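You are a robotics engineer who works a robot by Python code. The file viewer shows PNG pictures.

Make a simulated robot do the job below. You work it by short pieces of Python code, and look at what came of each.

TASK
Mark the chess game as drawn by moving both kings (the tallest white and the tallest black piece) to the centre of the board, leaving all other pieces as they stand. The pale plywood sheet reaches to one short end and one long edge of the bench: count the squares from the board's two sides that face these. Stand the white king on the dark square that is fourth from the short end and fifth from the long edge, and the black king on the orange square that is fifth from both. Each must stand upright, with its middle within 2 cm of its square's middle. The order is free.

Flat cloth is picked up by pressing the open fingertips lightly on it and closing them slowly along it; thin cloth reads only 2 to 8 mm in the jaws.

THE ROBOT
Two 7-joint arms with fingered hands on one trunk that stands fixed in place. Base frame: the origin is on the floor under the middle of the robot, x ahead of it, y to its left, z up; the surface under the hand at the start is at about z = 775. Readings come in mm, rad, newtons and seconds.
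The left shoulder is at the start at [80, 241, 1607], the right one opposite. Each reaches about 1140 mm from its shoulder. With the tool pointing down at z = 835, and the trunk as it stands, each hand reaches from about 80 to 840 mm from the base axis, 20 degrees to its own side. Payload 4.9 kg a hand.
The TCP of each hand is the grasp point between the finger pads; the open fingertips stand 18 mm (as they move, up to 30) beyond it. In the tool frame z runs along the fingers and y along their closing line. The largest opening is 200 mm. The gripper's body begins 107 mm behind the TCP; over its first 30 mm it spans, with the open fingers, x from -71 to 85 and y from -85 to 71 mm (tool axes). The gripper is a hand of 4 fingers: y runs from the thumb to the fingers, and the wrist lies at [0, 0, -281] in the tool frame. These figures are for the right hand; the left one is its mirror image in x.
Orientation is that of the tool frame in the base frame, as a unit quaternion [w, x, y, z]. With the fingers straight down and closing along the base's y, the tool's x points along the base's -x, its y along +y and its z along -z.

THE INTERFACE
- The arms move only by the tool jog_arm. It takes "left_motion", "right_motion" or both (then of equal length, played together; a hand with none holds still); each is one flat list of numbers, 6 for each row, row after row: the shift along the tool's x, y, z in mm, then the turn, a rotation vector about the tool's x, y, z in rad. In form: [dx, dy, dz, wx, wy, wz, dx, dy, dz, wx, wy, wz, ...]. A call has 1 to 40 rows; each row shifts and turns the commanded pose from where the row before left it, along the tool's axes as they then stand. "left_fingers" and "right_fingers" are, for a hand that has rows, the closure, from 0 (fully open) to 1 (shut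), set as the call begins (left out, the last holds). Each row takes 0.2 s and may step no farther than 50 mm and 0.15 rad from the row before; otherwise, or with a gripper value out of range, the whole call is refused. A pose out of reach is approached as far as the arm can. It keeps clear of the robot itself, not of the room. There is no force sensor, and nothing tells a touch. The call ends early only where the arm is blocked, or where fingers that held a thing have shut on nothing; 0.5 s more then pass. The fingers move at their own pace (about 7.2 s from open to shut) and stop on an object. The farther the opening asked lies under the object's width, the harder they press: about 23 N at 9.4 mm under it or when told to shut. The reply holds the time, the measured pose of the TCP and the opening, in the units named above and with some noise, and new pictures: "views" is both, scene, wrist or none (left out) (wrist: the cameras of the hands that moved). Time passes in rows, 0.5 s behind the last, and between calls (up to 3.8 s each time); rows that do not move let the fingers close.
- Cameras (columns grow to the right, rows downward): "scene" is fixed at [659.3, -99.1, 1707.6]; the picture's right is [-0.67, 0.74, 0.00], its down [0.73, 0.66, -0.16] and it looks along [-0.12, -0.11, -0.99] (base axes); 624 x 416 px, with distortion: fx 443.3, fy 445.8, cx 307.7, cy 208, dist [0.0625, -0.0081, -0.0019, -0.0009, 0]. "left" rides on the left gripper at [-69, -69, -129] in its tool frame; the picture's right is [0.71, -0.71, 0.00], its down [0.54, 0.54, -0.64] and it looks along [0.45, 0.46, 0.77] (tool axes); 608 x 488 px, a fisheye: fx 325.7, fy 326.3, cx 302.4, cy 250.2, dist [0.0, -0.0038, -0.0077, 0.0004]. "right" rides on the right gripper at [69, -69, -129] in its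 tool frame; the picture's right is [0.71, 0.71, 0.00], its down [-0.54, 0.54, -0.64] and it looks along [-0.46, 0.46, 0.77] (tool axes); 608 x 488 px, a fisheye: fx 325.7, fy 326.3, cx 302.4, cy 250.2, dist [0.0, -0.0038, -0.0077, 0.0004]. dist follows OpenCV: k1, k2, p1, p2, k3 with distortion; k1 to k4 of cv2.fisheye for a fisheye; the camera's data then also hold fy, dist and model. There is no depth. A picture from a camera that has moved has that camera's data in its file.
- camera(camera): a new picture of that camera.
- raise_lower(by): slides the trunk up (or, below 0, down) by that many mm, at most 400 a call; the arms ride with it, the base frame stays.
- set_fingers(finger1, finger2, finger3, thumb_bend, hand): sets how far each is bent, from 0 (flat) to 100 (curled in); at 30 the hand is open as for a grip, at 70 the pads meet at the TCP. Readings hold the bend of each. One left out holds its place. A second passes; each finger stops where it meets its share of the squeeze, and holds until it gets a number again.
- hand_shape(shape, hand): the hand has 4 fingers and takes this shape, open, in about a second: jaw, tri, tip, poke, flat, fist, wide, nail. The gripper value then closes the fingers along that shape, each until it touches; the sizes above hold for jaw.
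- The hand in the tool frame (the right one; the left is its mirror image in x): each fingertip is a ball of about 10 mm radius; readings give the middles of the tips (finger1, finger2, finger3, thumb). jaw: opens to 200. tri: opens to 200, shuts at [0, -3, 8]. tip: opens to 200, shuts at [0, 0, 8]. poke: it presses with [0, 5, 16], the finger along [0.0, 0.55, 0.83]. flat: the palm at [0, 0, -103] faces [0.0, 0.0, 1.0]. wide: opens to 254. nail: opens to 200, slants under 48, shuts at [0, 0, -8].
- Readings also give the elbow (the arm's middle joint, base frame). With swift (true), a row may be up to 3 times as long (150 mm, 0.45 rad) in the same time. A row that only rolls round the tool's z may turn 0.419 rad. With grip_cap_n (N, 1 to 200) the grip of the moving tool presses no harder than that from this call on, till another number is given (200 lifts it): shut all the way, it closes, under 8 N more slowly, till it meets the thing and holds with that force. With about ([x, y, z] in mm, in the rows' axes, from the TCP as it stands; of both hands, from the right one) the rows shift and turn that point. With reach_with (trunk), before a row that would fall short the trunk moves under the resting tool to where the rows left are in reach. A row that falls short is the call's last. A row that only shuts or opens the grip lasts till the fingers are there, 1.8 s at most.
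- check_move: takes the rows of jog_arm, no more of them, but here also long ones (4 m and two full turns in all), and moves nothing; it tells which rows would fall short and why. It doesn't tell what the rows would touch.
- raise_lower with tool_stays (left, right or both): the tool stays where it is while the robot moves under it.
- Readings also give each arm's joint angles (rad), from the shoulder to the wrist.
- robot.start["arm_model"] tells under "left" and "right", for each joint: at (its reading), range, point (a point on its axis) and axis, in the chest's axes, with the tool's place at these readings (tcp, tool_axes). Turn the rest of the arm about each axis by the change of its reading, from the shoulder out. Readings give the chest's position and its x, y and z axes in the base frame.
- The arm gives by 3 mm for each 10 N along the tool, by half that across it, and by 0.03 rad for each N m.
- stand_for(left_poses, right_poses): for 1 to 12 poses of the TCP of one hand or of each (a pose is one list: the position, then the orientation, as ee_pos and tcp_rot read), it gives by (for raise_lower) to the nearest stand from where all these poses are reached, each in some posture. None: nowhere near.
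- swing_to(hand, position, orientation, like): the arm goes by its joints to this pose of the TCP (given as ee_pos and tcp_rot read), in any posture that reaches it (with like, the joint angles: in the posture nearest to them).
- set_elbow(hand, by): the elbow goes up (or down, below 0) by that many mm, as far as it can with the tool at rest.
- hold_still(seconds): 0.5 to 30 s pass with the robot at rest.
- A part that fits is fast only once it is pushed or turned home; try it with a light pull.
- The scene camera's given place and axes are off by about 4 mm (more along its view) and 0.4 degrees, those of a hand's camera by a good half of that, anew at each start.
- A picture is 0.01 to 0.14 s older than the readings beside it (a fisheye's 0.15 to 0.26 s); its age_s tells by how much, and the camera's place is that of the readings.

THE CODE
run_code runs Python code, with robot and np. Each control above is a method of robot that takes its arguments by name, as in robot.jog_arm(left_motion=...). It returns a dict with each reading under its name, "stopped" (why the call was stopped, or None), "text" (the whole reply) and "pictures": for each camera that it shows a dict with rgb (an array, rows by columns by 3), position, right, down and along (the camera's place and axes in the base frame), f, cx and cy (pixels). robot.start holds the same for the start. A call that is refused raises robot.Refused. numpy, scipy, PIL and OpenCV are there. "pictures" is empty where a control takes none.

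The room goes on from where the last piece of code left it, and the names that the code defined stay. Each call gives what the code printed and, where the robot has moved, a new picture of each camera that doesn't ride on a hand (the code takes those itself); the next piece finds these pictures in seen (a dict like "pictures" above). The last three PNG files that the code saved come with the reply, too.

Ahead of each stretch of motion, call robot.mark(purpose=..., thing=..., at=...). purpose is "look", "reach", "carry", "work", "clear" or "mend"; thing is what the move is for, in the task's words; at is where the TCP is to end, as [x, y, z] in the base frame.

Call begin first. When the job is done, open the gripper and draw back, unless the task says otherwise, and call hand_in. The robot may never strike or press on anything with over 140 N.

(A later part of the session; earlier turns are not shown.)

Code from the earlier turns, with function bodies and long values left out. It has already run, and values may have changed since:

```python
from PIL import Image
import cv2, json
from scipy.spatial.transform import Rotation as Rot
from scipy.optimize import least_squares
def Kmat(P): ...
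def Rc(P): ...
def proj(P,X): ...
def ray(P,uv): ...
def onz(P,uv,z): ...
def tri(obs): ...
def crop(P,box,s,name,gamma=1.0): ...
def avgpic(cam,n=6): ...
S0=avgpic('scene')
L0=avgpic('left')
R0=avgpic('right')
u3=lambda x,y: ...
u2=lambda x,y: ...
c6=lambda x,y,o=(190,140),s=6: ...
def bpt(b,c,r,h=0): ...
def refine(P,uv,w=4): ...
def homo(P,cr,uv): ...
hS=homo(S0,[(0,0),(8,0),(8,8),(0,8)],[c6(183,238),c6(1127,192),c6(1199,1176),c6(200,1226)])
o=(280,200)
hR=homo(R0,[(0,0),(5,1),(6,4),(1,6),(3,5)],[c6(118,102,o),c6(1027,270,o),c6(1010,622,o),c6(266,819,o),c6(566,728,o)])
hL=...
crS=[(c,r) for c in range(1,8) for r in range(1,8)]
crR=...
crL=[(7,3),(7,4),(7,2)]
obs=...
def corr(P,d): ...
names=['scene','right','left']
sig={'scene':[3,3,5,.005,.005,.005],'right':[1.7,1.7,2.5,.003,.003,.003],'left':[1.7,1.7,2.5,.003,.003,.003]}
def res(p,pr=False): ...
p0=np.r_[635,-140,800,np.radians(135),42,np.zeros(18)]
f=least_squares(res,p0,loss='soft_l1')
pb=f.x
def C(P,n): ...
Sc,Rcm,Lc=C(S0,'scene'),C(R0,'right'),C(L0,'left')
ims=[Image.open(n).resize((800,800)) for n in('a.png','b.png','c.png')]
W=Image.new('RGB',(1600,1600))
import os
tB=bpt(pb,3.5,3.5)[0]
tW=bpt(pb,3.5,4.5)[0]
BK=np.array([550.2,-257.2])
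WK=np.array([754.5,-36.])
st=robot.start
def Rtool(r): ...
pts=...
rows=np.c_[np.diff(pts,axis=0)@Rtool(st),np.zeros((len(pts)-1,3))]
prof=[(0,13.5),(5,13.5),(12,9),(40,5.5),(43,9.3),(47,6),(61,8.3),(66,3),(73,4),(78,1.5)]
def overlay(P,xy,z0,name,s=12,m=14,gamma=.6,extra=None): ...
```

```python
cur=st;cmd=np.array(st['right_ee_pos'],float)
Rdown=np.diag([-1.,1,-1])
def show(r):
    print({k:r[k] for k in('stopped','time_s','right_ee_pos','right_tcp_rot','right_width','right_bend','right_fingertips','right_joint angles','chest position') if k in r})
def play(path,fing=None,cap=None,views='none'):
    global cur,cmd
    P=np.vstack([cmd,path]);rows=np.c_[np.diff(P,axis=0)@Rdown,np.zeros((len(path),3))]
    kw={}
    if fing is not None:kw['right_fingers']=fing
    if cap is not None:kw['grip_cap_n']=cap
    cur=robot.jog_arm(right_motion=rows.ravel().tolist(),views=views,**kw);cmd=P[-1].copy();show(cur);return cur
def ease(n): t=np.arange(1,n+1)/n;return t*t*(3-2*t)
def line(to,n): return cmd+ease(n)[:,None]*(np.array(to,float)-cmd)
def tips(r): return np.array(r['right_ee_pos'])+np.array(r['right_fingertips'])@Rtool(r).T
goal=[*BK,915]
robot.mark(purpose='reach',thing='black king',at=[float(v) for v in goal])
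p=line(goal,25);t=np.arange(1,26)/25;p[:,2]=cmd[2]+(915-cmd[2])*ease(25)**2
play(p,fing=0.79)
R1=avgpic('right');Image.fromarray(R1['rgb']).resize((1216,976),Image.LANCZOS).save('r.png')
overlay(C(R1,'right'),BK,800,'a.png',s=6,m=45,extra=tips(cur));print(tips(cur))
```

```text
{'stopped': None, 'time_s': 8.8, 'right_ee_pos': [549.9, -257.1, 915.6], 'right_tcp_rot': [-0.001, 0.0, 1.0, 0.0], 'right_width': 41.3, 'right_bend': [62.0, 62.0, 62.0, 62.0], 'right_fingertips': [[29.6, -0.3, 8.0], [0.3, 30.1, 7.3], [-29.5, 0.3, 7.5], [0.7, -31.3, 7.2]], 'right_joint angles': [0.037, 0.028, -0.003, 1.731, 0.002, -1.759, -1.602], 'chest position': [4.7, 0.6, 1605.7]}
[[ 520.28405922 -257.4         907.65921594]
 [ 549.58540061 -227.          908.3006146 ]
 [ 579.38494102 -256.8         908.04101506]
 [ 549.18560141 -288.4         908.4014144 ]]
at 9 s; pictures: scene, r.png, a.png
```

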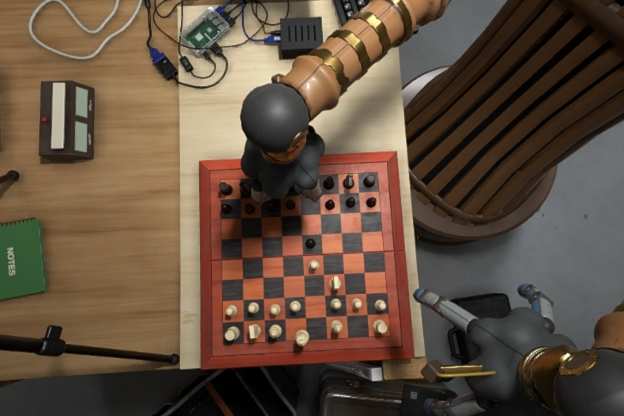

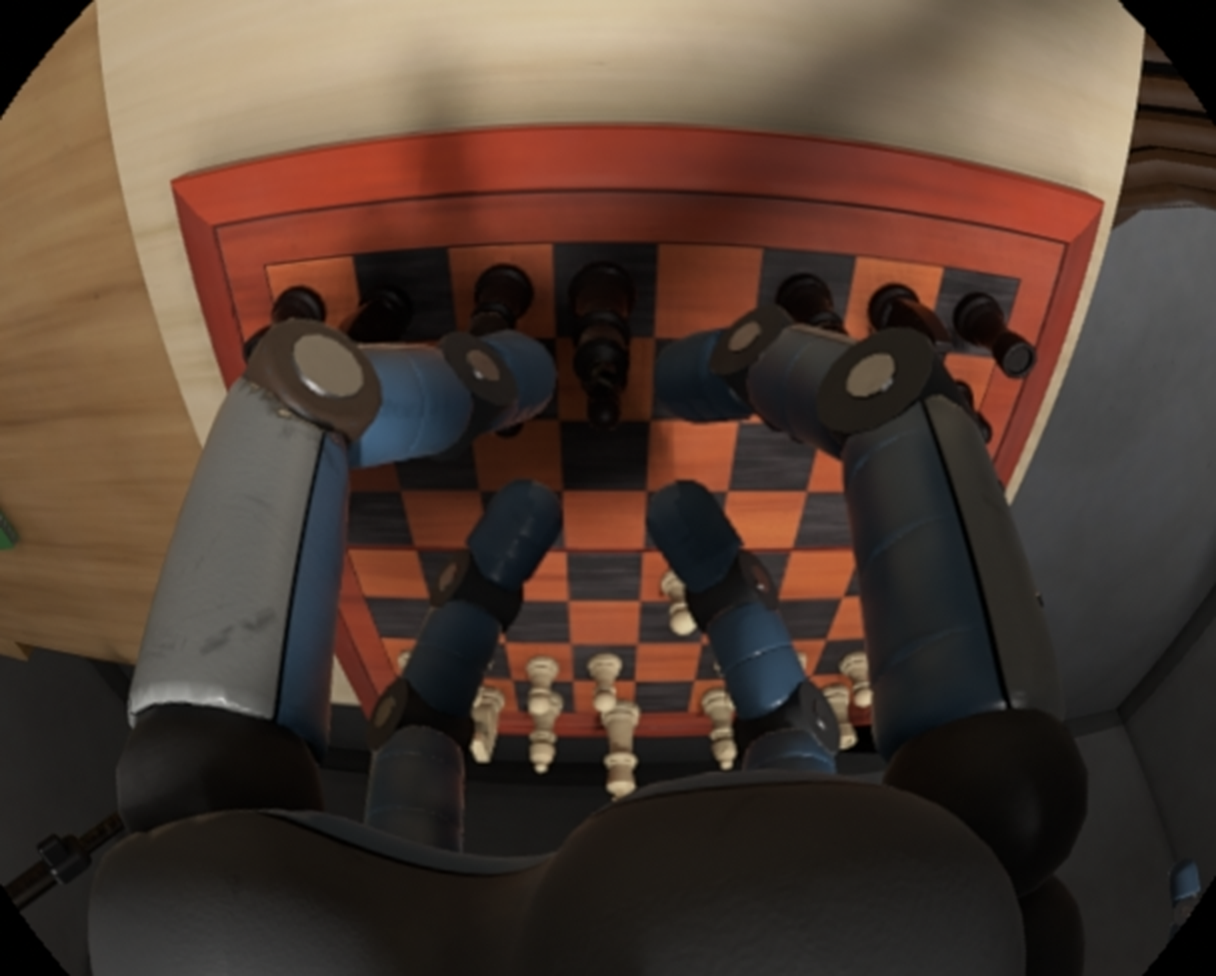

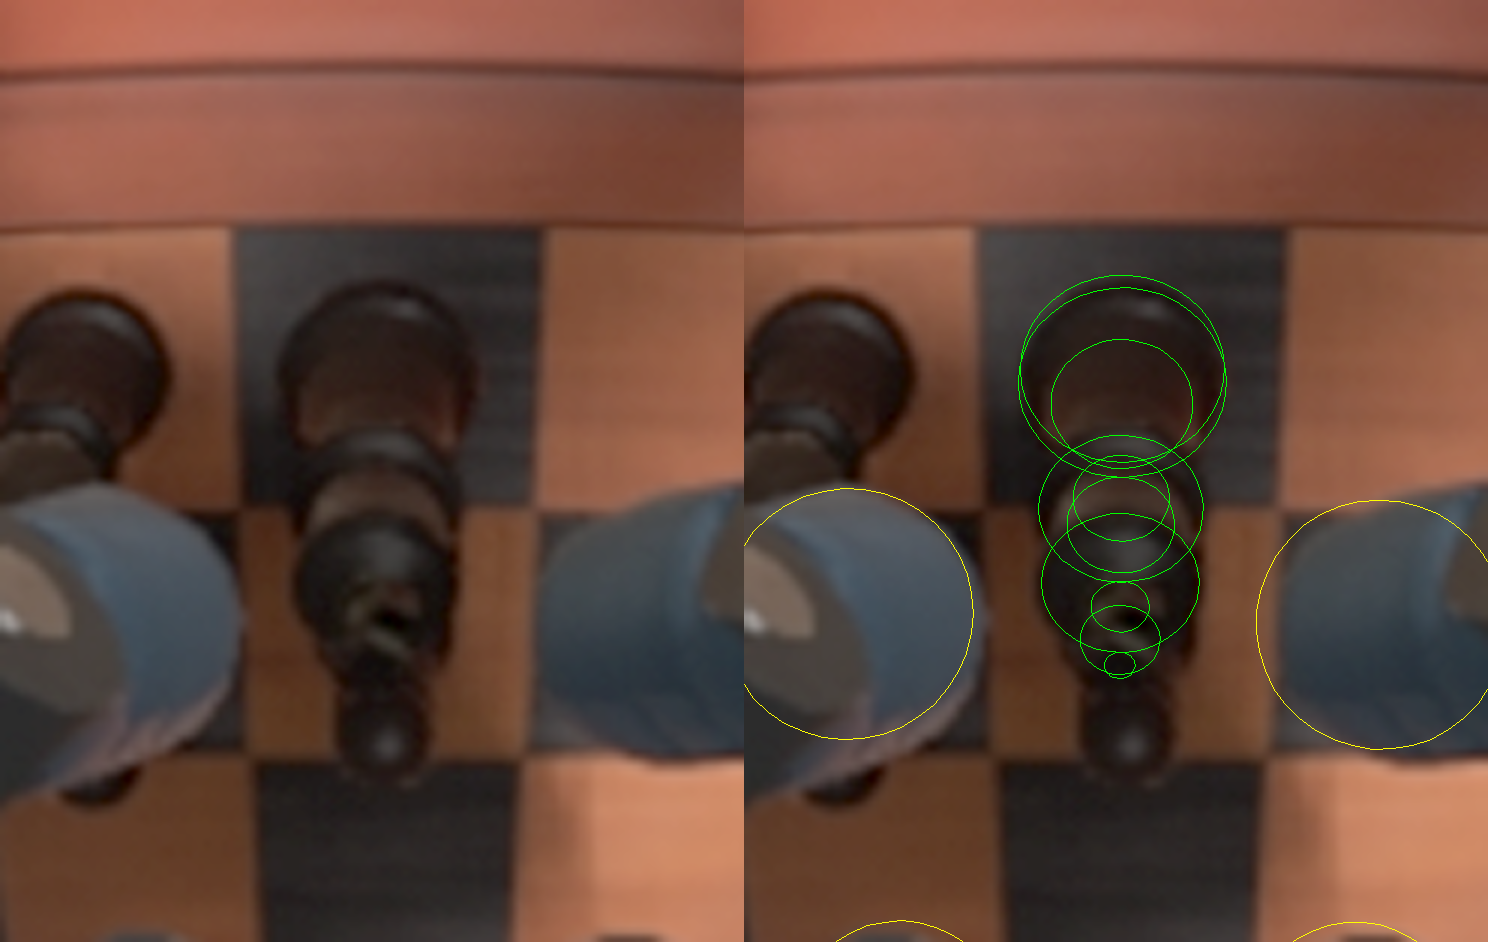

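```python
def addobs(P,n,cr,w=5):
    global pb
    a=np.array(cr);u0=proj(C(P,n),bpt(pb,a[:,0],a[:,1]));u=refine(P,u0,w);print((u-u0).round(1).tolist())
    ok=np.linalg.norm(u-u0,axis=1)<3.5
    obs[n].append((P,a[ok].tolist(),u[ok]))
    f=least_squares(res,pb,loss='soft_l1');pb=f.x;res(pb,True);print(pb[:5],np.sqrt(np.diag(np.linalg.inv(f.jac.T@f.jac)))[:5])
addobs(R1,'right',[(3,1),(4,1),(3,2),(4,2),(1,3),(2,3),(3,3),(4,3),(5,3),(6,3),(1,4),(3,4),(4,4),(6,4),(3,5),(4,5),(3,6),(4,6),(4,7)])
Sc,Rcm,R1c=C(S0,'scene'),C(R0,'right'),C(R1,'right')
print(tri([(Sc,c6(597,274)),(Rcm,c6(795,200,o)),(R1c,u2(602,294))]))
print(tri([(Rcm,c6(866,383,o)),(R1c,u2(601,362))]))
print(tri([(Sc,c6(670,1197)),(Rcm,c6(622,1058,o)),(R1c,u2(620,759))]))
overlay(R1c,WK,pb[2],'b.png',gamma=1)
```

```text
[[0.0, 0.0], [0.8, -0.7], [0.7, -0.5], [0.8, 0.3], [0.7, -0.7], [0.4, -0.3], [1.0, -0.6], [0.3, -0.5], [-0.5, -0.4], [-0.4, -0.5], [0.3, -0.7], [0.7, -0.6], [0.4, -0.7], [-0.3, -0.7], [0.2, -1.1], [0.5, -1.0], [0.1, -1.3], [0.3, -1.1], [0.2, -0.9]]
scene 0.16890717597677835 0.9159959715328796 [-1.2756e+00  1.5478e+00  3.8825e+00  2.9000e-03  4.2000e-03  4.0000e-04]
right 0.22979894179887836 0.6883862437937012 [ 0.2501 -0.1529 -0.3681  0.0012  0.0006  0.0036]
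right 0.34443537186884726 0.7415755189157096 [ 0.2501 -0.1529 -0.3681  0.0012  0.0006  0.0036]
left 0.2679865592555417 0.748653326041449 [ 0.16    0.412  -0.4032  0.     -0.0017  0.0007]
[ 637.0152972  -140.51097639  798.7777479     2.35639749   40.86923347] [1.44252724 1.43036177 1.81426096 0.0018309  0.09838903]
(array([ 550.00528212, -257.27103423,  803.08239011]), [array([-0.1,  0. ]), array([0. , 0.1]), array([ 0.3, -0.2])])
(array([ 550.85052913, -256.78059912,  859.35504391]), [array([-0.1,  0.1]), array([ 0.1, -0.1])])
(array([754.9086897 , -35.38093061, 840.11381695]), [array([-0.1, -0.1]), array([-0.2, -0.5]), array([0.4, 0.7])])
at 9 s; pictures: b.png
```

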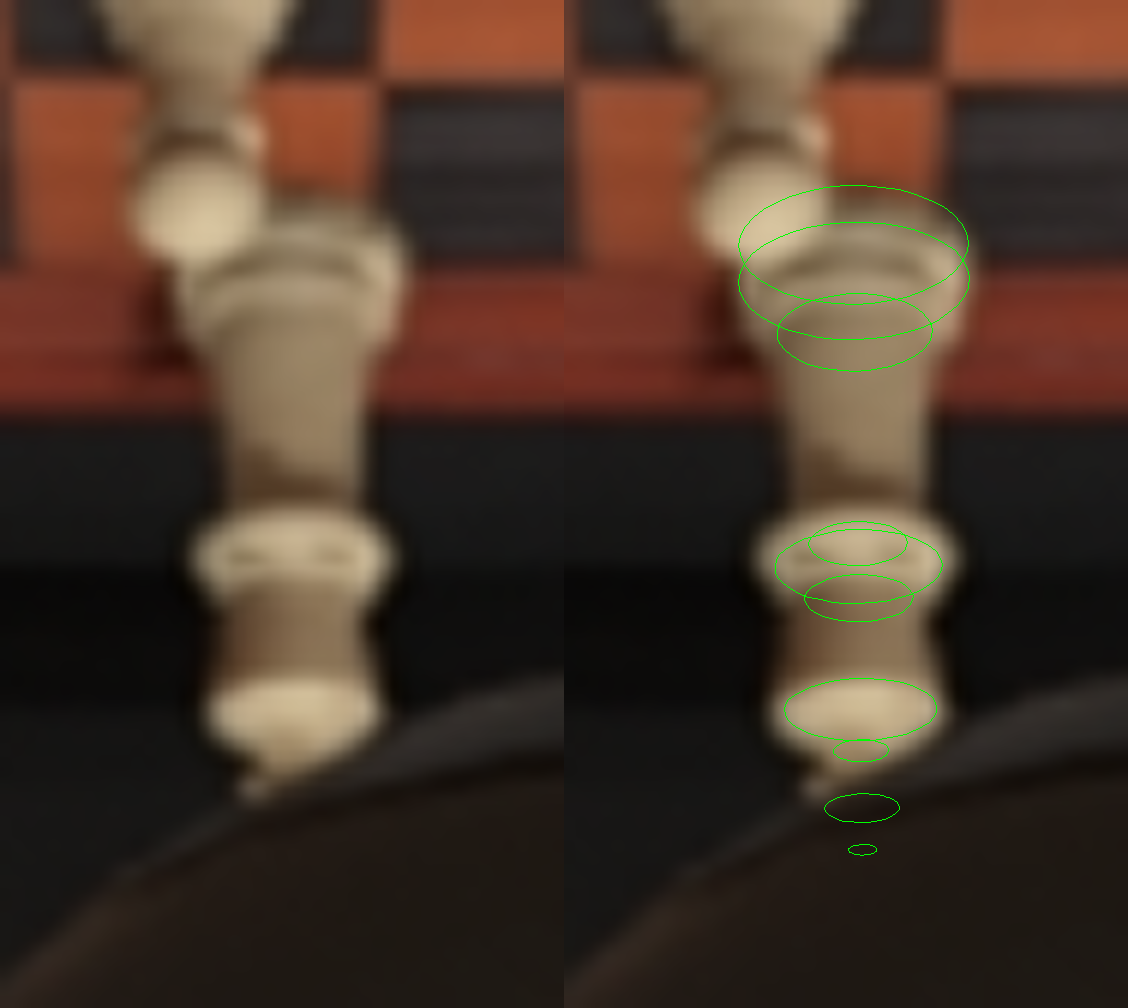

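```python
BK=np.array([550.4,-257.0]);WK=np.array([754.9,-35.4]);ZG=858.3
robot.mark(purpose='reach',thing='black king',at=[550.4,-257.0,ZG])
play(line([BK[0]+.3,BK[1],ZG],8))
play(np.tile(cmd,(4,1)),fing=1.0,cap=8)
R2=avgpic('right');Image.fromarray(((R2['rgb']/255.)**.7*255).astype(np.uint8)).resize((1216,976),Image.LANCZOS).save('r.png')
overlay(C(R2,'right'),BK,pb[2],'a.png',s=6,m=35,extra=tips(cur));print(tips(cur))
```

```text
{'stopped': None, 'time_s': 10.8, 'right_ee_pos': [549.6, -256.2, 859.9], 'right_tcp_rot': [-0.002, 0.0, 1.0, 0.0], 'right_width': 41.3, 'right_bend': [62.0, 62.0, 62.0, 62.0], 'right_fingertips': [[29.6, -0.3, 8.0], [0.3, 30.1, 7.3], [-29.5, 0.3, 7.5], [0.7, -31.3, 7.2]], 'right_joint angles': [0.037, 0.024, -0.003, 1.602, 0.002, -1.627, -1.604], 'chest position': [4.7, 0.6, 1605.7]}
{'stopped': None, 'time_s': 12.9, 'right_ee_pos': [549.6, -256.2, 860.1], 'right_tcp_rot': [-0.001, 0.0, 1.0, 0.0], 'right_width': 10.1, 'right_bend': [68.0, 68.0, 68.0, 68.0], 'right_fingertips': [[14.7, -0.5, 8.7], [0.0, 14.8, 7.5], [-15.6, -0.4, 8.3], [0.6, -13.8, 7.8]], 'right_joint angles': [0.037, 0.024, -0.003, 1.602, 0.0, -1.627, -1.604], 'chest position': [4.7, 0.6, 1605.7]}
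[[ 534.88262942 -256.7         851.42941737]
 [ 549.58500001 -241.4         852.600015  ]
 [ 565.18336882 -256.6         851.76881663]
 [ 548.98440122 -270.          852.3012156 ]]
at 13 s; pictures: scene, r.png, a.png
```

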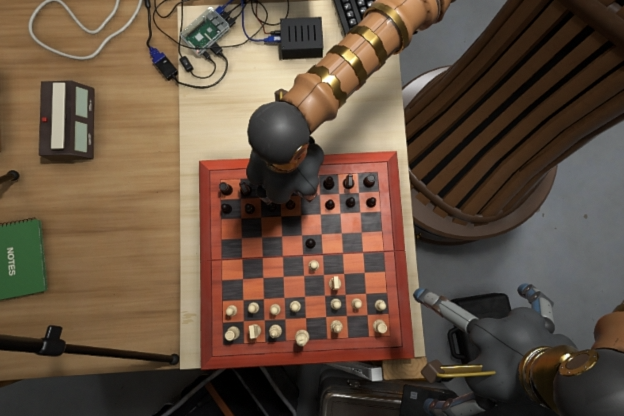

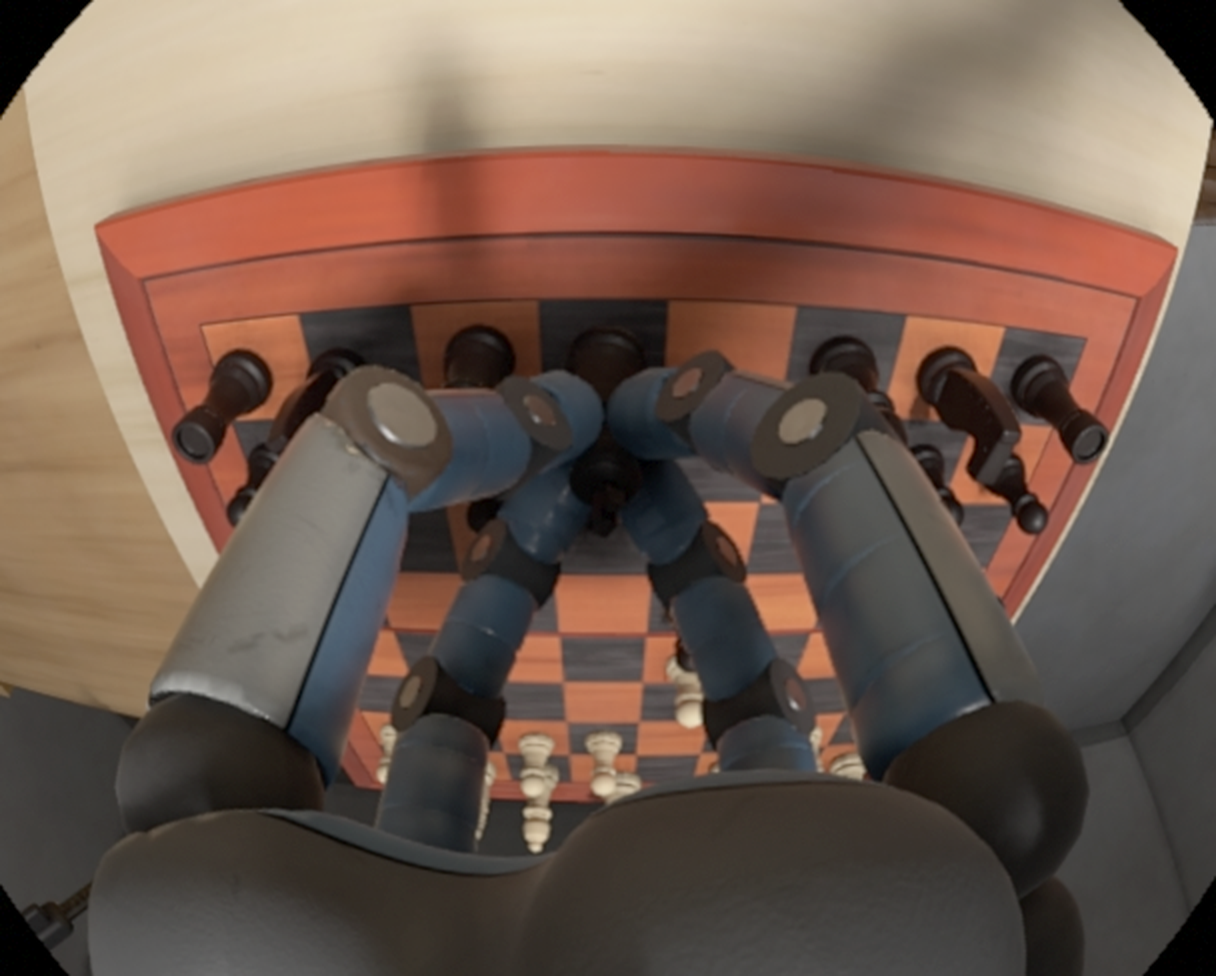

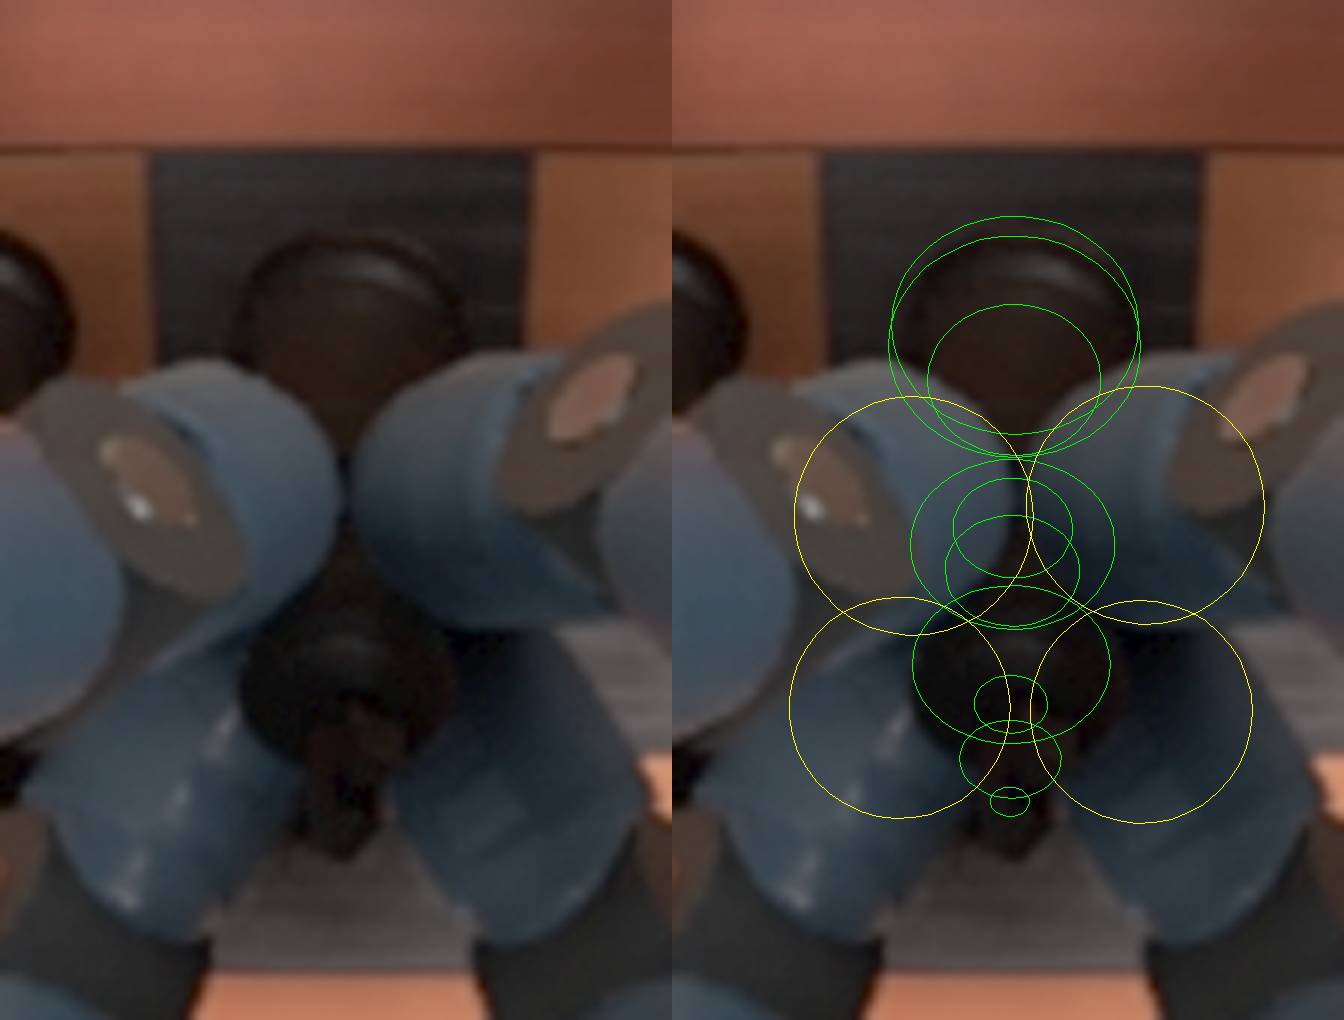

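```python
def arc(to,h0,h1,n):
    a=cmd.copy();d=np.array(to,float);b=a+[0,0,h0];c=d+[0,0,h1]
    t=np.linspace(0,1,400)[:,None];B=(1-t)**3*a+3*t*(1-t)**2*b+3*t*t*(1-t)*c+t**3*d
    s=np.r_[0,np.cumsum(np.linalg.norm(np.diff(B,axis=0),axis=1))]
    return np.array([np.interp(ease(n)*s[-1],s,B[:,k]) for k in range(3)]).T
tB=bpt(pb,3.5,3.46)[0];tW=bpt(pb,3.5,4.54)[0];print(tB,tW)
robot.mark(purpose='carry',thing='black king',at=[float(tB[0]),float(tB[1]),ZG])
play(arc([tB[0]+.7,tB[1]-.4,ZG+10],92,75,18))
R3=avgpic('right');Image.fromarray(((R3['rgb']/255.)**.7*255).astype(np.uint8)).resize((1216,976),Image.LANCZOS).save('r.png')
e=np.array(cur['right_ee_pos'])
overlay(C(R3,'right'),e[:2],pb[2]+e[2]-860,'a.png',s=6,m=35,extra=tips(cur))
```

```text
[ 635.86544196 -170.56607904  798.7777479 ] [ 667.06993053 -139.34891871  798.7777479 ]
{'stopped': None, 'time_s': 16.8, 'right_ee_pos': [636.5, -168.5, 869.6], 'right_tcp_rot': [-0.002, 0.0, 1.0, 0.0], 'right_width': 10.1, 'right_bend': [68.0, 68.0, 68.0, 68.0], 'right_fingertips': [[14.7, -0.5, 8.7], [0.0, 14.8, 7.5], [-15.6, -0.4, 8.3], [0.6, -13.8, 7.8]], 'right_joint angles': [-0.066, 0.234, -0.079, 1.367, 0.019, -1.6, -1.428], 'chest position': [5.2, -0.6, 1607.2]}
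at 17 s; pictures: scene, r.png, a.png
```

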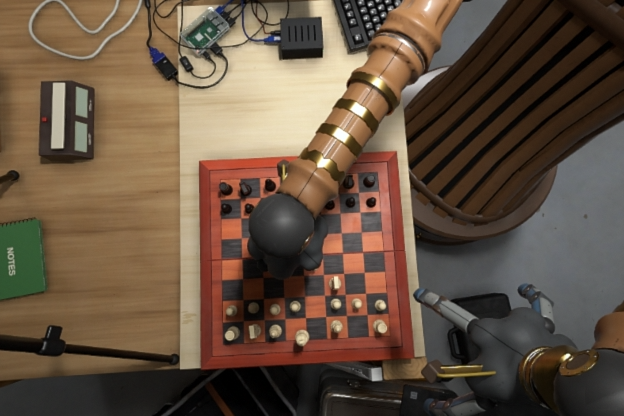

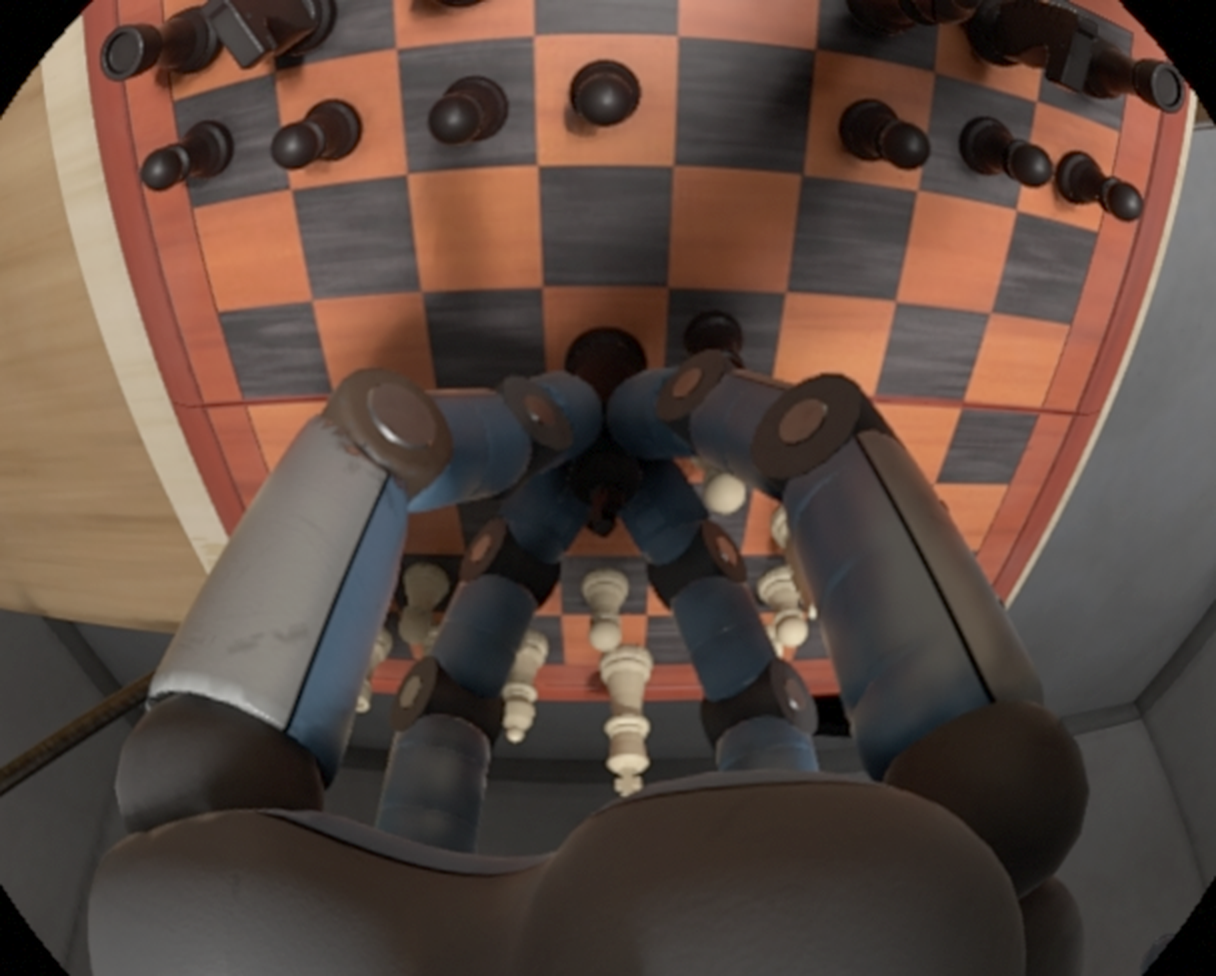

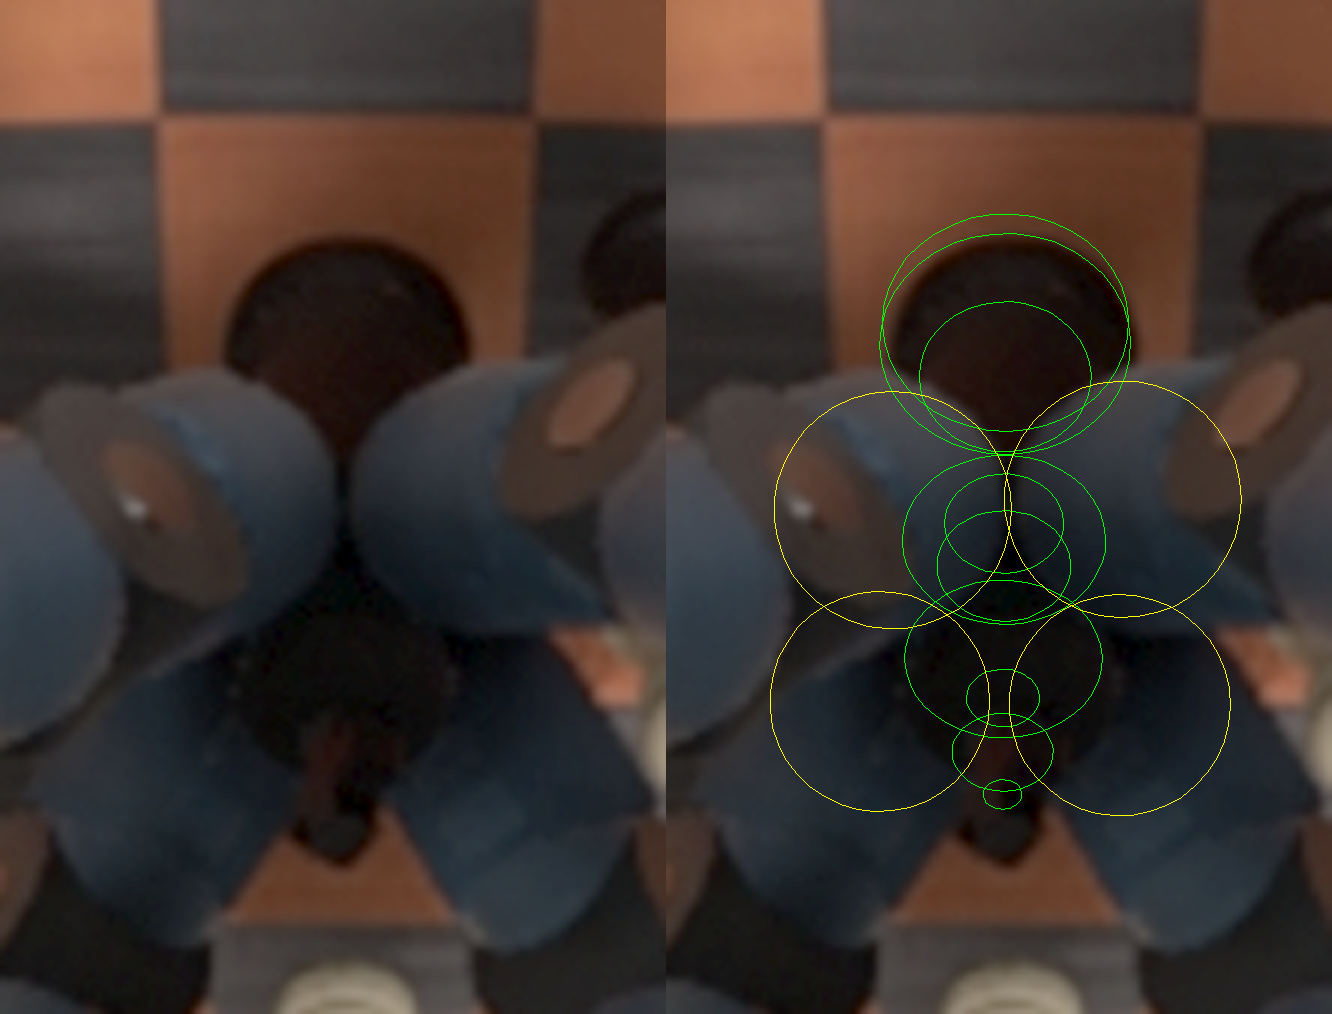

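```python
play(line(cmd+[-.8,-1.8,-10.7],4))
robot.mark(purpose='clear',thing='black king',at=[float(tB[0]),float(tB[1]),915.])
play(np.tile(cmd,(2,1)),fing=0.8)
R4=avgpic('right');Image.fromarray(((R4['rgb']/255.)**.7*255).astype(np.uint8)).resize((1216,976),Image.LANCZOS).save('r.png')
overlay(C(R4,'right'),tB[:2],pb[2],'a.png',s=6,m=35,extra=tips(cur))
overlay(C(R3,'right'),WK,pb[2],'b.png',s=8,gamma=1)
```

```text
{'stopped': None, 'time_s': 17.8, 'right_ee_pos': [636.1, -172.1, 858.2], 'right_tcp_rot': [-0.001, 0.0, 1.0, 0.0], 'right_width': 10.1, 'right_bend': [68.0, 68.0, 68.0, 68.0], 'right_fingertips': [[14.7, -0.5, 8.7], [0.0, 14.8, 7.5], [-15.6, -0.4, 8.3], [0.6, -13.8, 7.8]], 'right_joint angles': [-0.065, 0.232, -0.077, 1.346, 0.019, -1.574, -1.431], 'chest position': [5.1, -0.6, 1607.3]}
{'stopped': None, 'time_s': 19.3, 'right_ee_pos': [634.1, -172.4, 857.7], 'right_tcp_rot': [-0.001, 0.0, 1.0, 0.0], 'right_width': 38.3, 'right_bend': [62.0, 62.0, 62.0, 62.0], 'right_fingertips': [[28.7, 0.2, 8.4], [0.1, 30.0, 8.9], [-28.2, 0.1, 8.6], [-0.4, -29.3, 7.6]], 'right_joint angles': [-0.063, 0.232, -0.077, 1.342, 0.017, -1.573, -1.433], 'chest position': [5.2, -0.6, 1607.2]}
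at 19 s; pictures: scene, r.png, a.png, b.png
```

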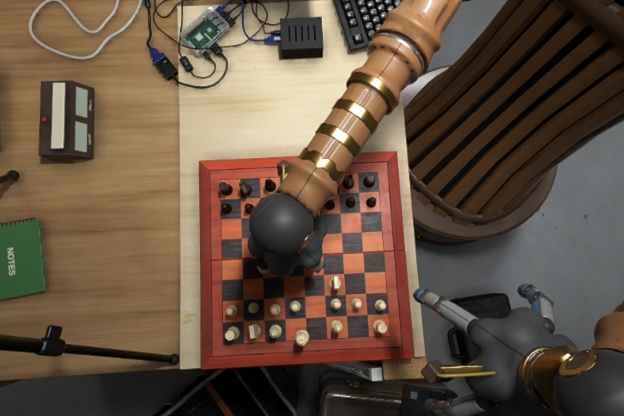

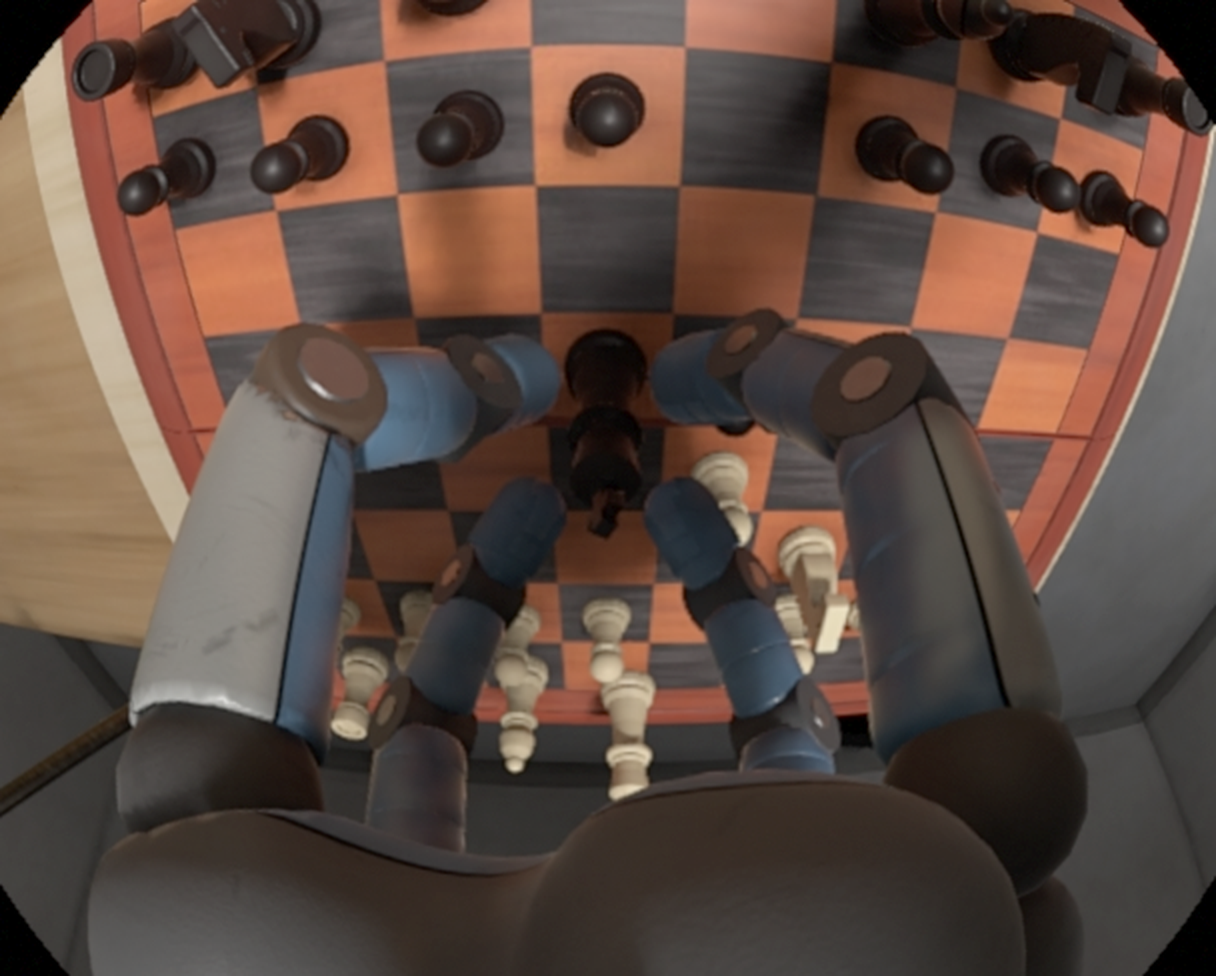

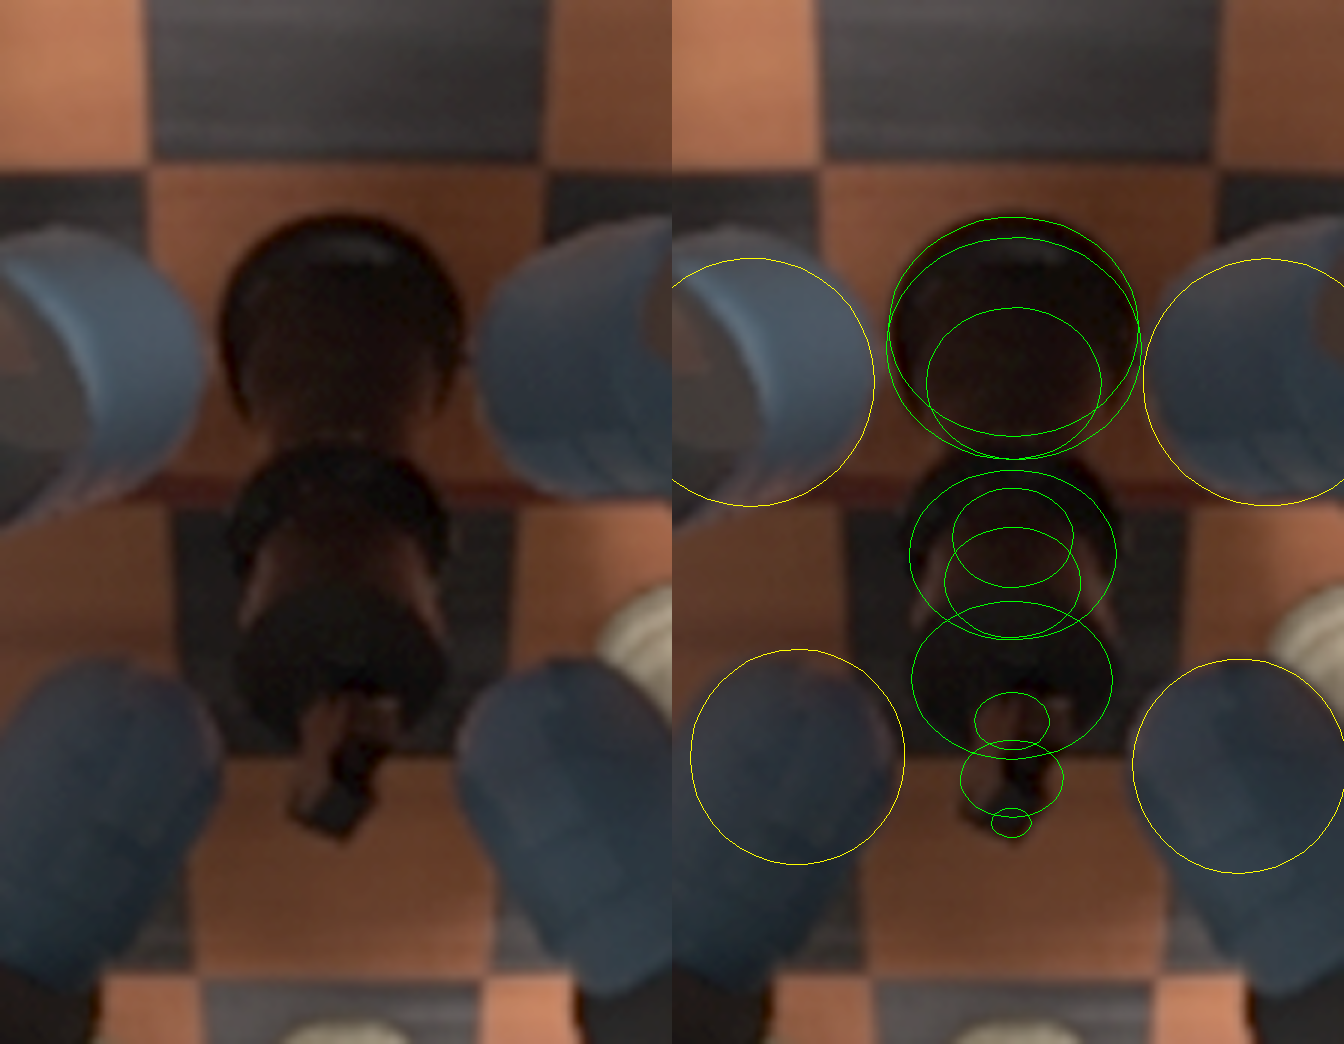

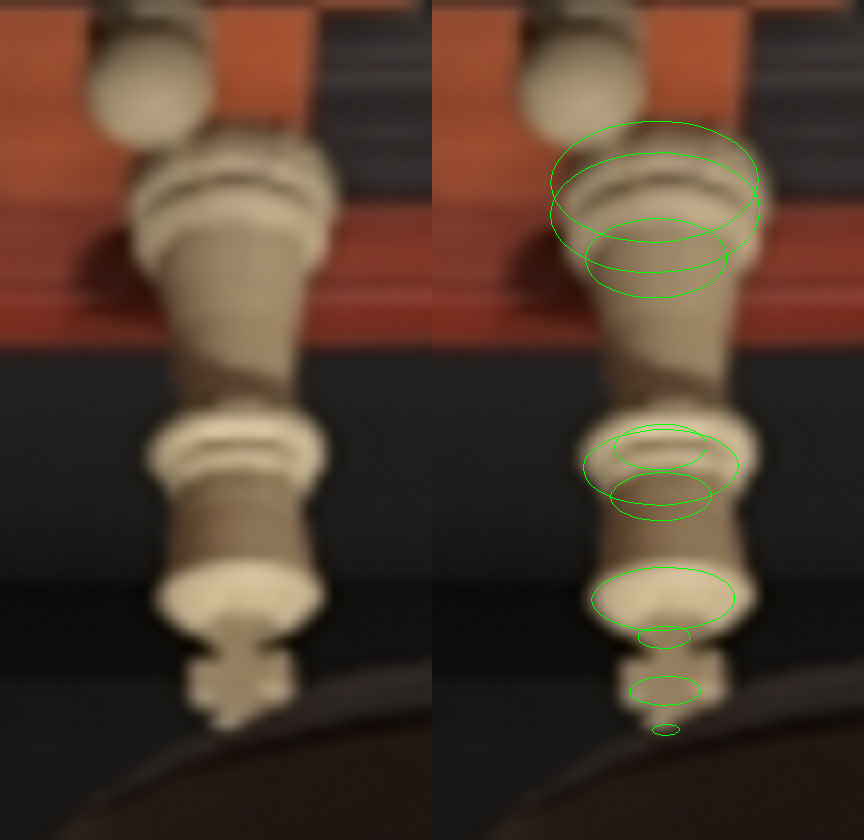

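```python
def hop(to,top,n,rad=25):
    a=cmd.copy();d=np.array(to,float);u=np.r_[d[:2]-a[:2],0];u/=np.linalg.norm(u);z=np.array([0,0,1.])
    A=np.r_[a[:2],top];D=np.r_[d[:2],top];r1=min(rad,top-a[2]);r2=min(rad,top-d[2]);t=np.linspace(0,1,50)[:,None]
    q=lambda p0,p1,p2:(1-t)**2*p0+2*t*(1-t)*p1+t*t*p2
    B=np.vstack([a,q(A-r1*z,A,A+45*u),q(D-45*u,D,D-r2*z),d])
    s=np.r_[0,np.cumsum(np.linalg.norm(np.diff(B,axis=0),axis=1))]
    return np.array([np.interp(ease(n)*s[-1],s,B[:,k]) for k in range(3)]).T
print(cmd,cur['right_ee_pos'])
p=hop([WK[0]+.5,WK[1],908],930,17)
rows=np.c_[np.diff(np.vstack([cmd,p,[*WK,ZG]]),axis=0)@Rdown,np.zeros((len(p)+1,3))]
ck=robot.check_move(right_motion=rows.ravel().tolist())['text'];print(ck)
if ck.startswith('every row'):
    robot.mark(purpose='reach',thing='white king',at=[float(WK[0]),float(WK[1]),ZG])
    play(p)
    R5=avgpic('right');Image.fromarray(((R5['rgb']/255.)**.7*255).astype(np.uint8)).resize((1216,976),Image.LANCZOS).save('r.png')
    overlay(C(R5,'right'),WK,pb[2],'a.png',s=6,m=45,gamma=1,extra=tips(cur))
```

```text
[ 635.76544196 -172.76607904  857.6       ] [634.1, -172.4, 857.7]
every row is in reach
right fingertips at the last pose, as now bent (base frame): [[725.0, -35.0, 851.0], [754.0, -5.0, 850.0], [783.0, -35.0, 851.0], [754.0, -64.0, 851.0]]
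{'stopped': None, 'time_s': 23.2, 'right_ee_pos': [756.3, -34.2, 907.3], 'right_tcp_rot': [-0.001, 0.0, 1.0, 0.0], 'right_width': 38.4, 'right_bend': [62.0, 62.0, 62.0, 62.0], 'right_fingertips': [[29.7, 0.4, 8.3], [0.1, 30.0, 8.9], [-28.2, 0.1, 8.6], [-0.4, -29.3, 7.6]], 'right_joint angles': [-0.241, 0.623, -0.124, 0.869, 0.073, -1.487, -1.236], 'chest position': [6.4, 0.8, 1606.6]}
at 23 s; pictures: scene, r.png, a.png
```

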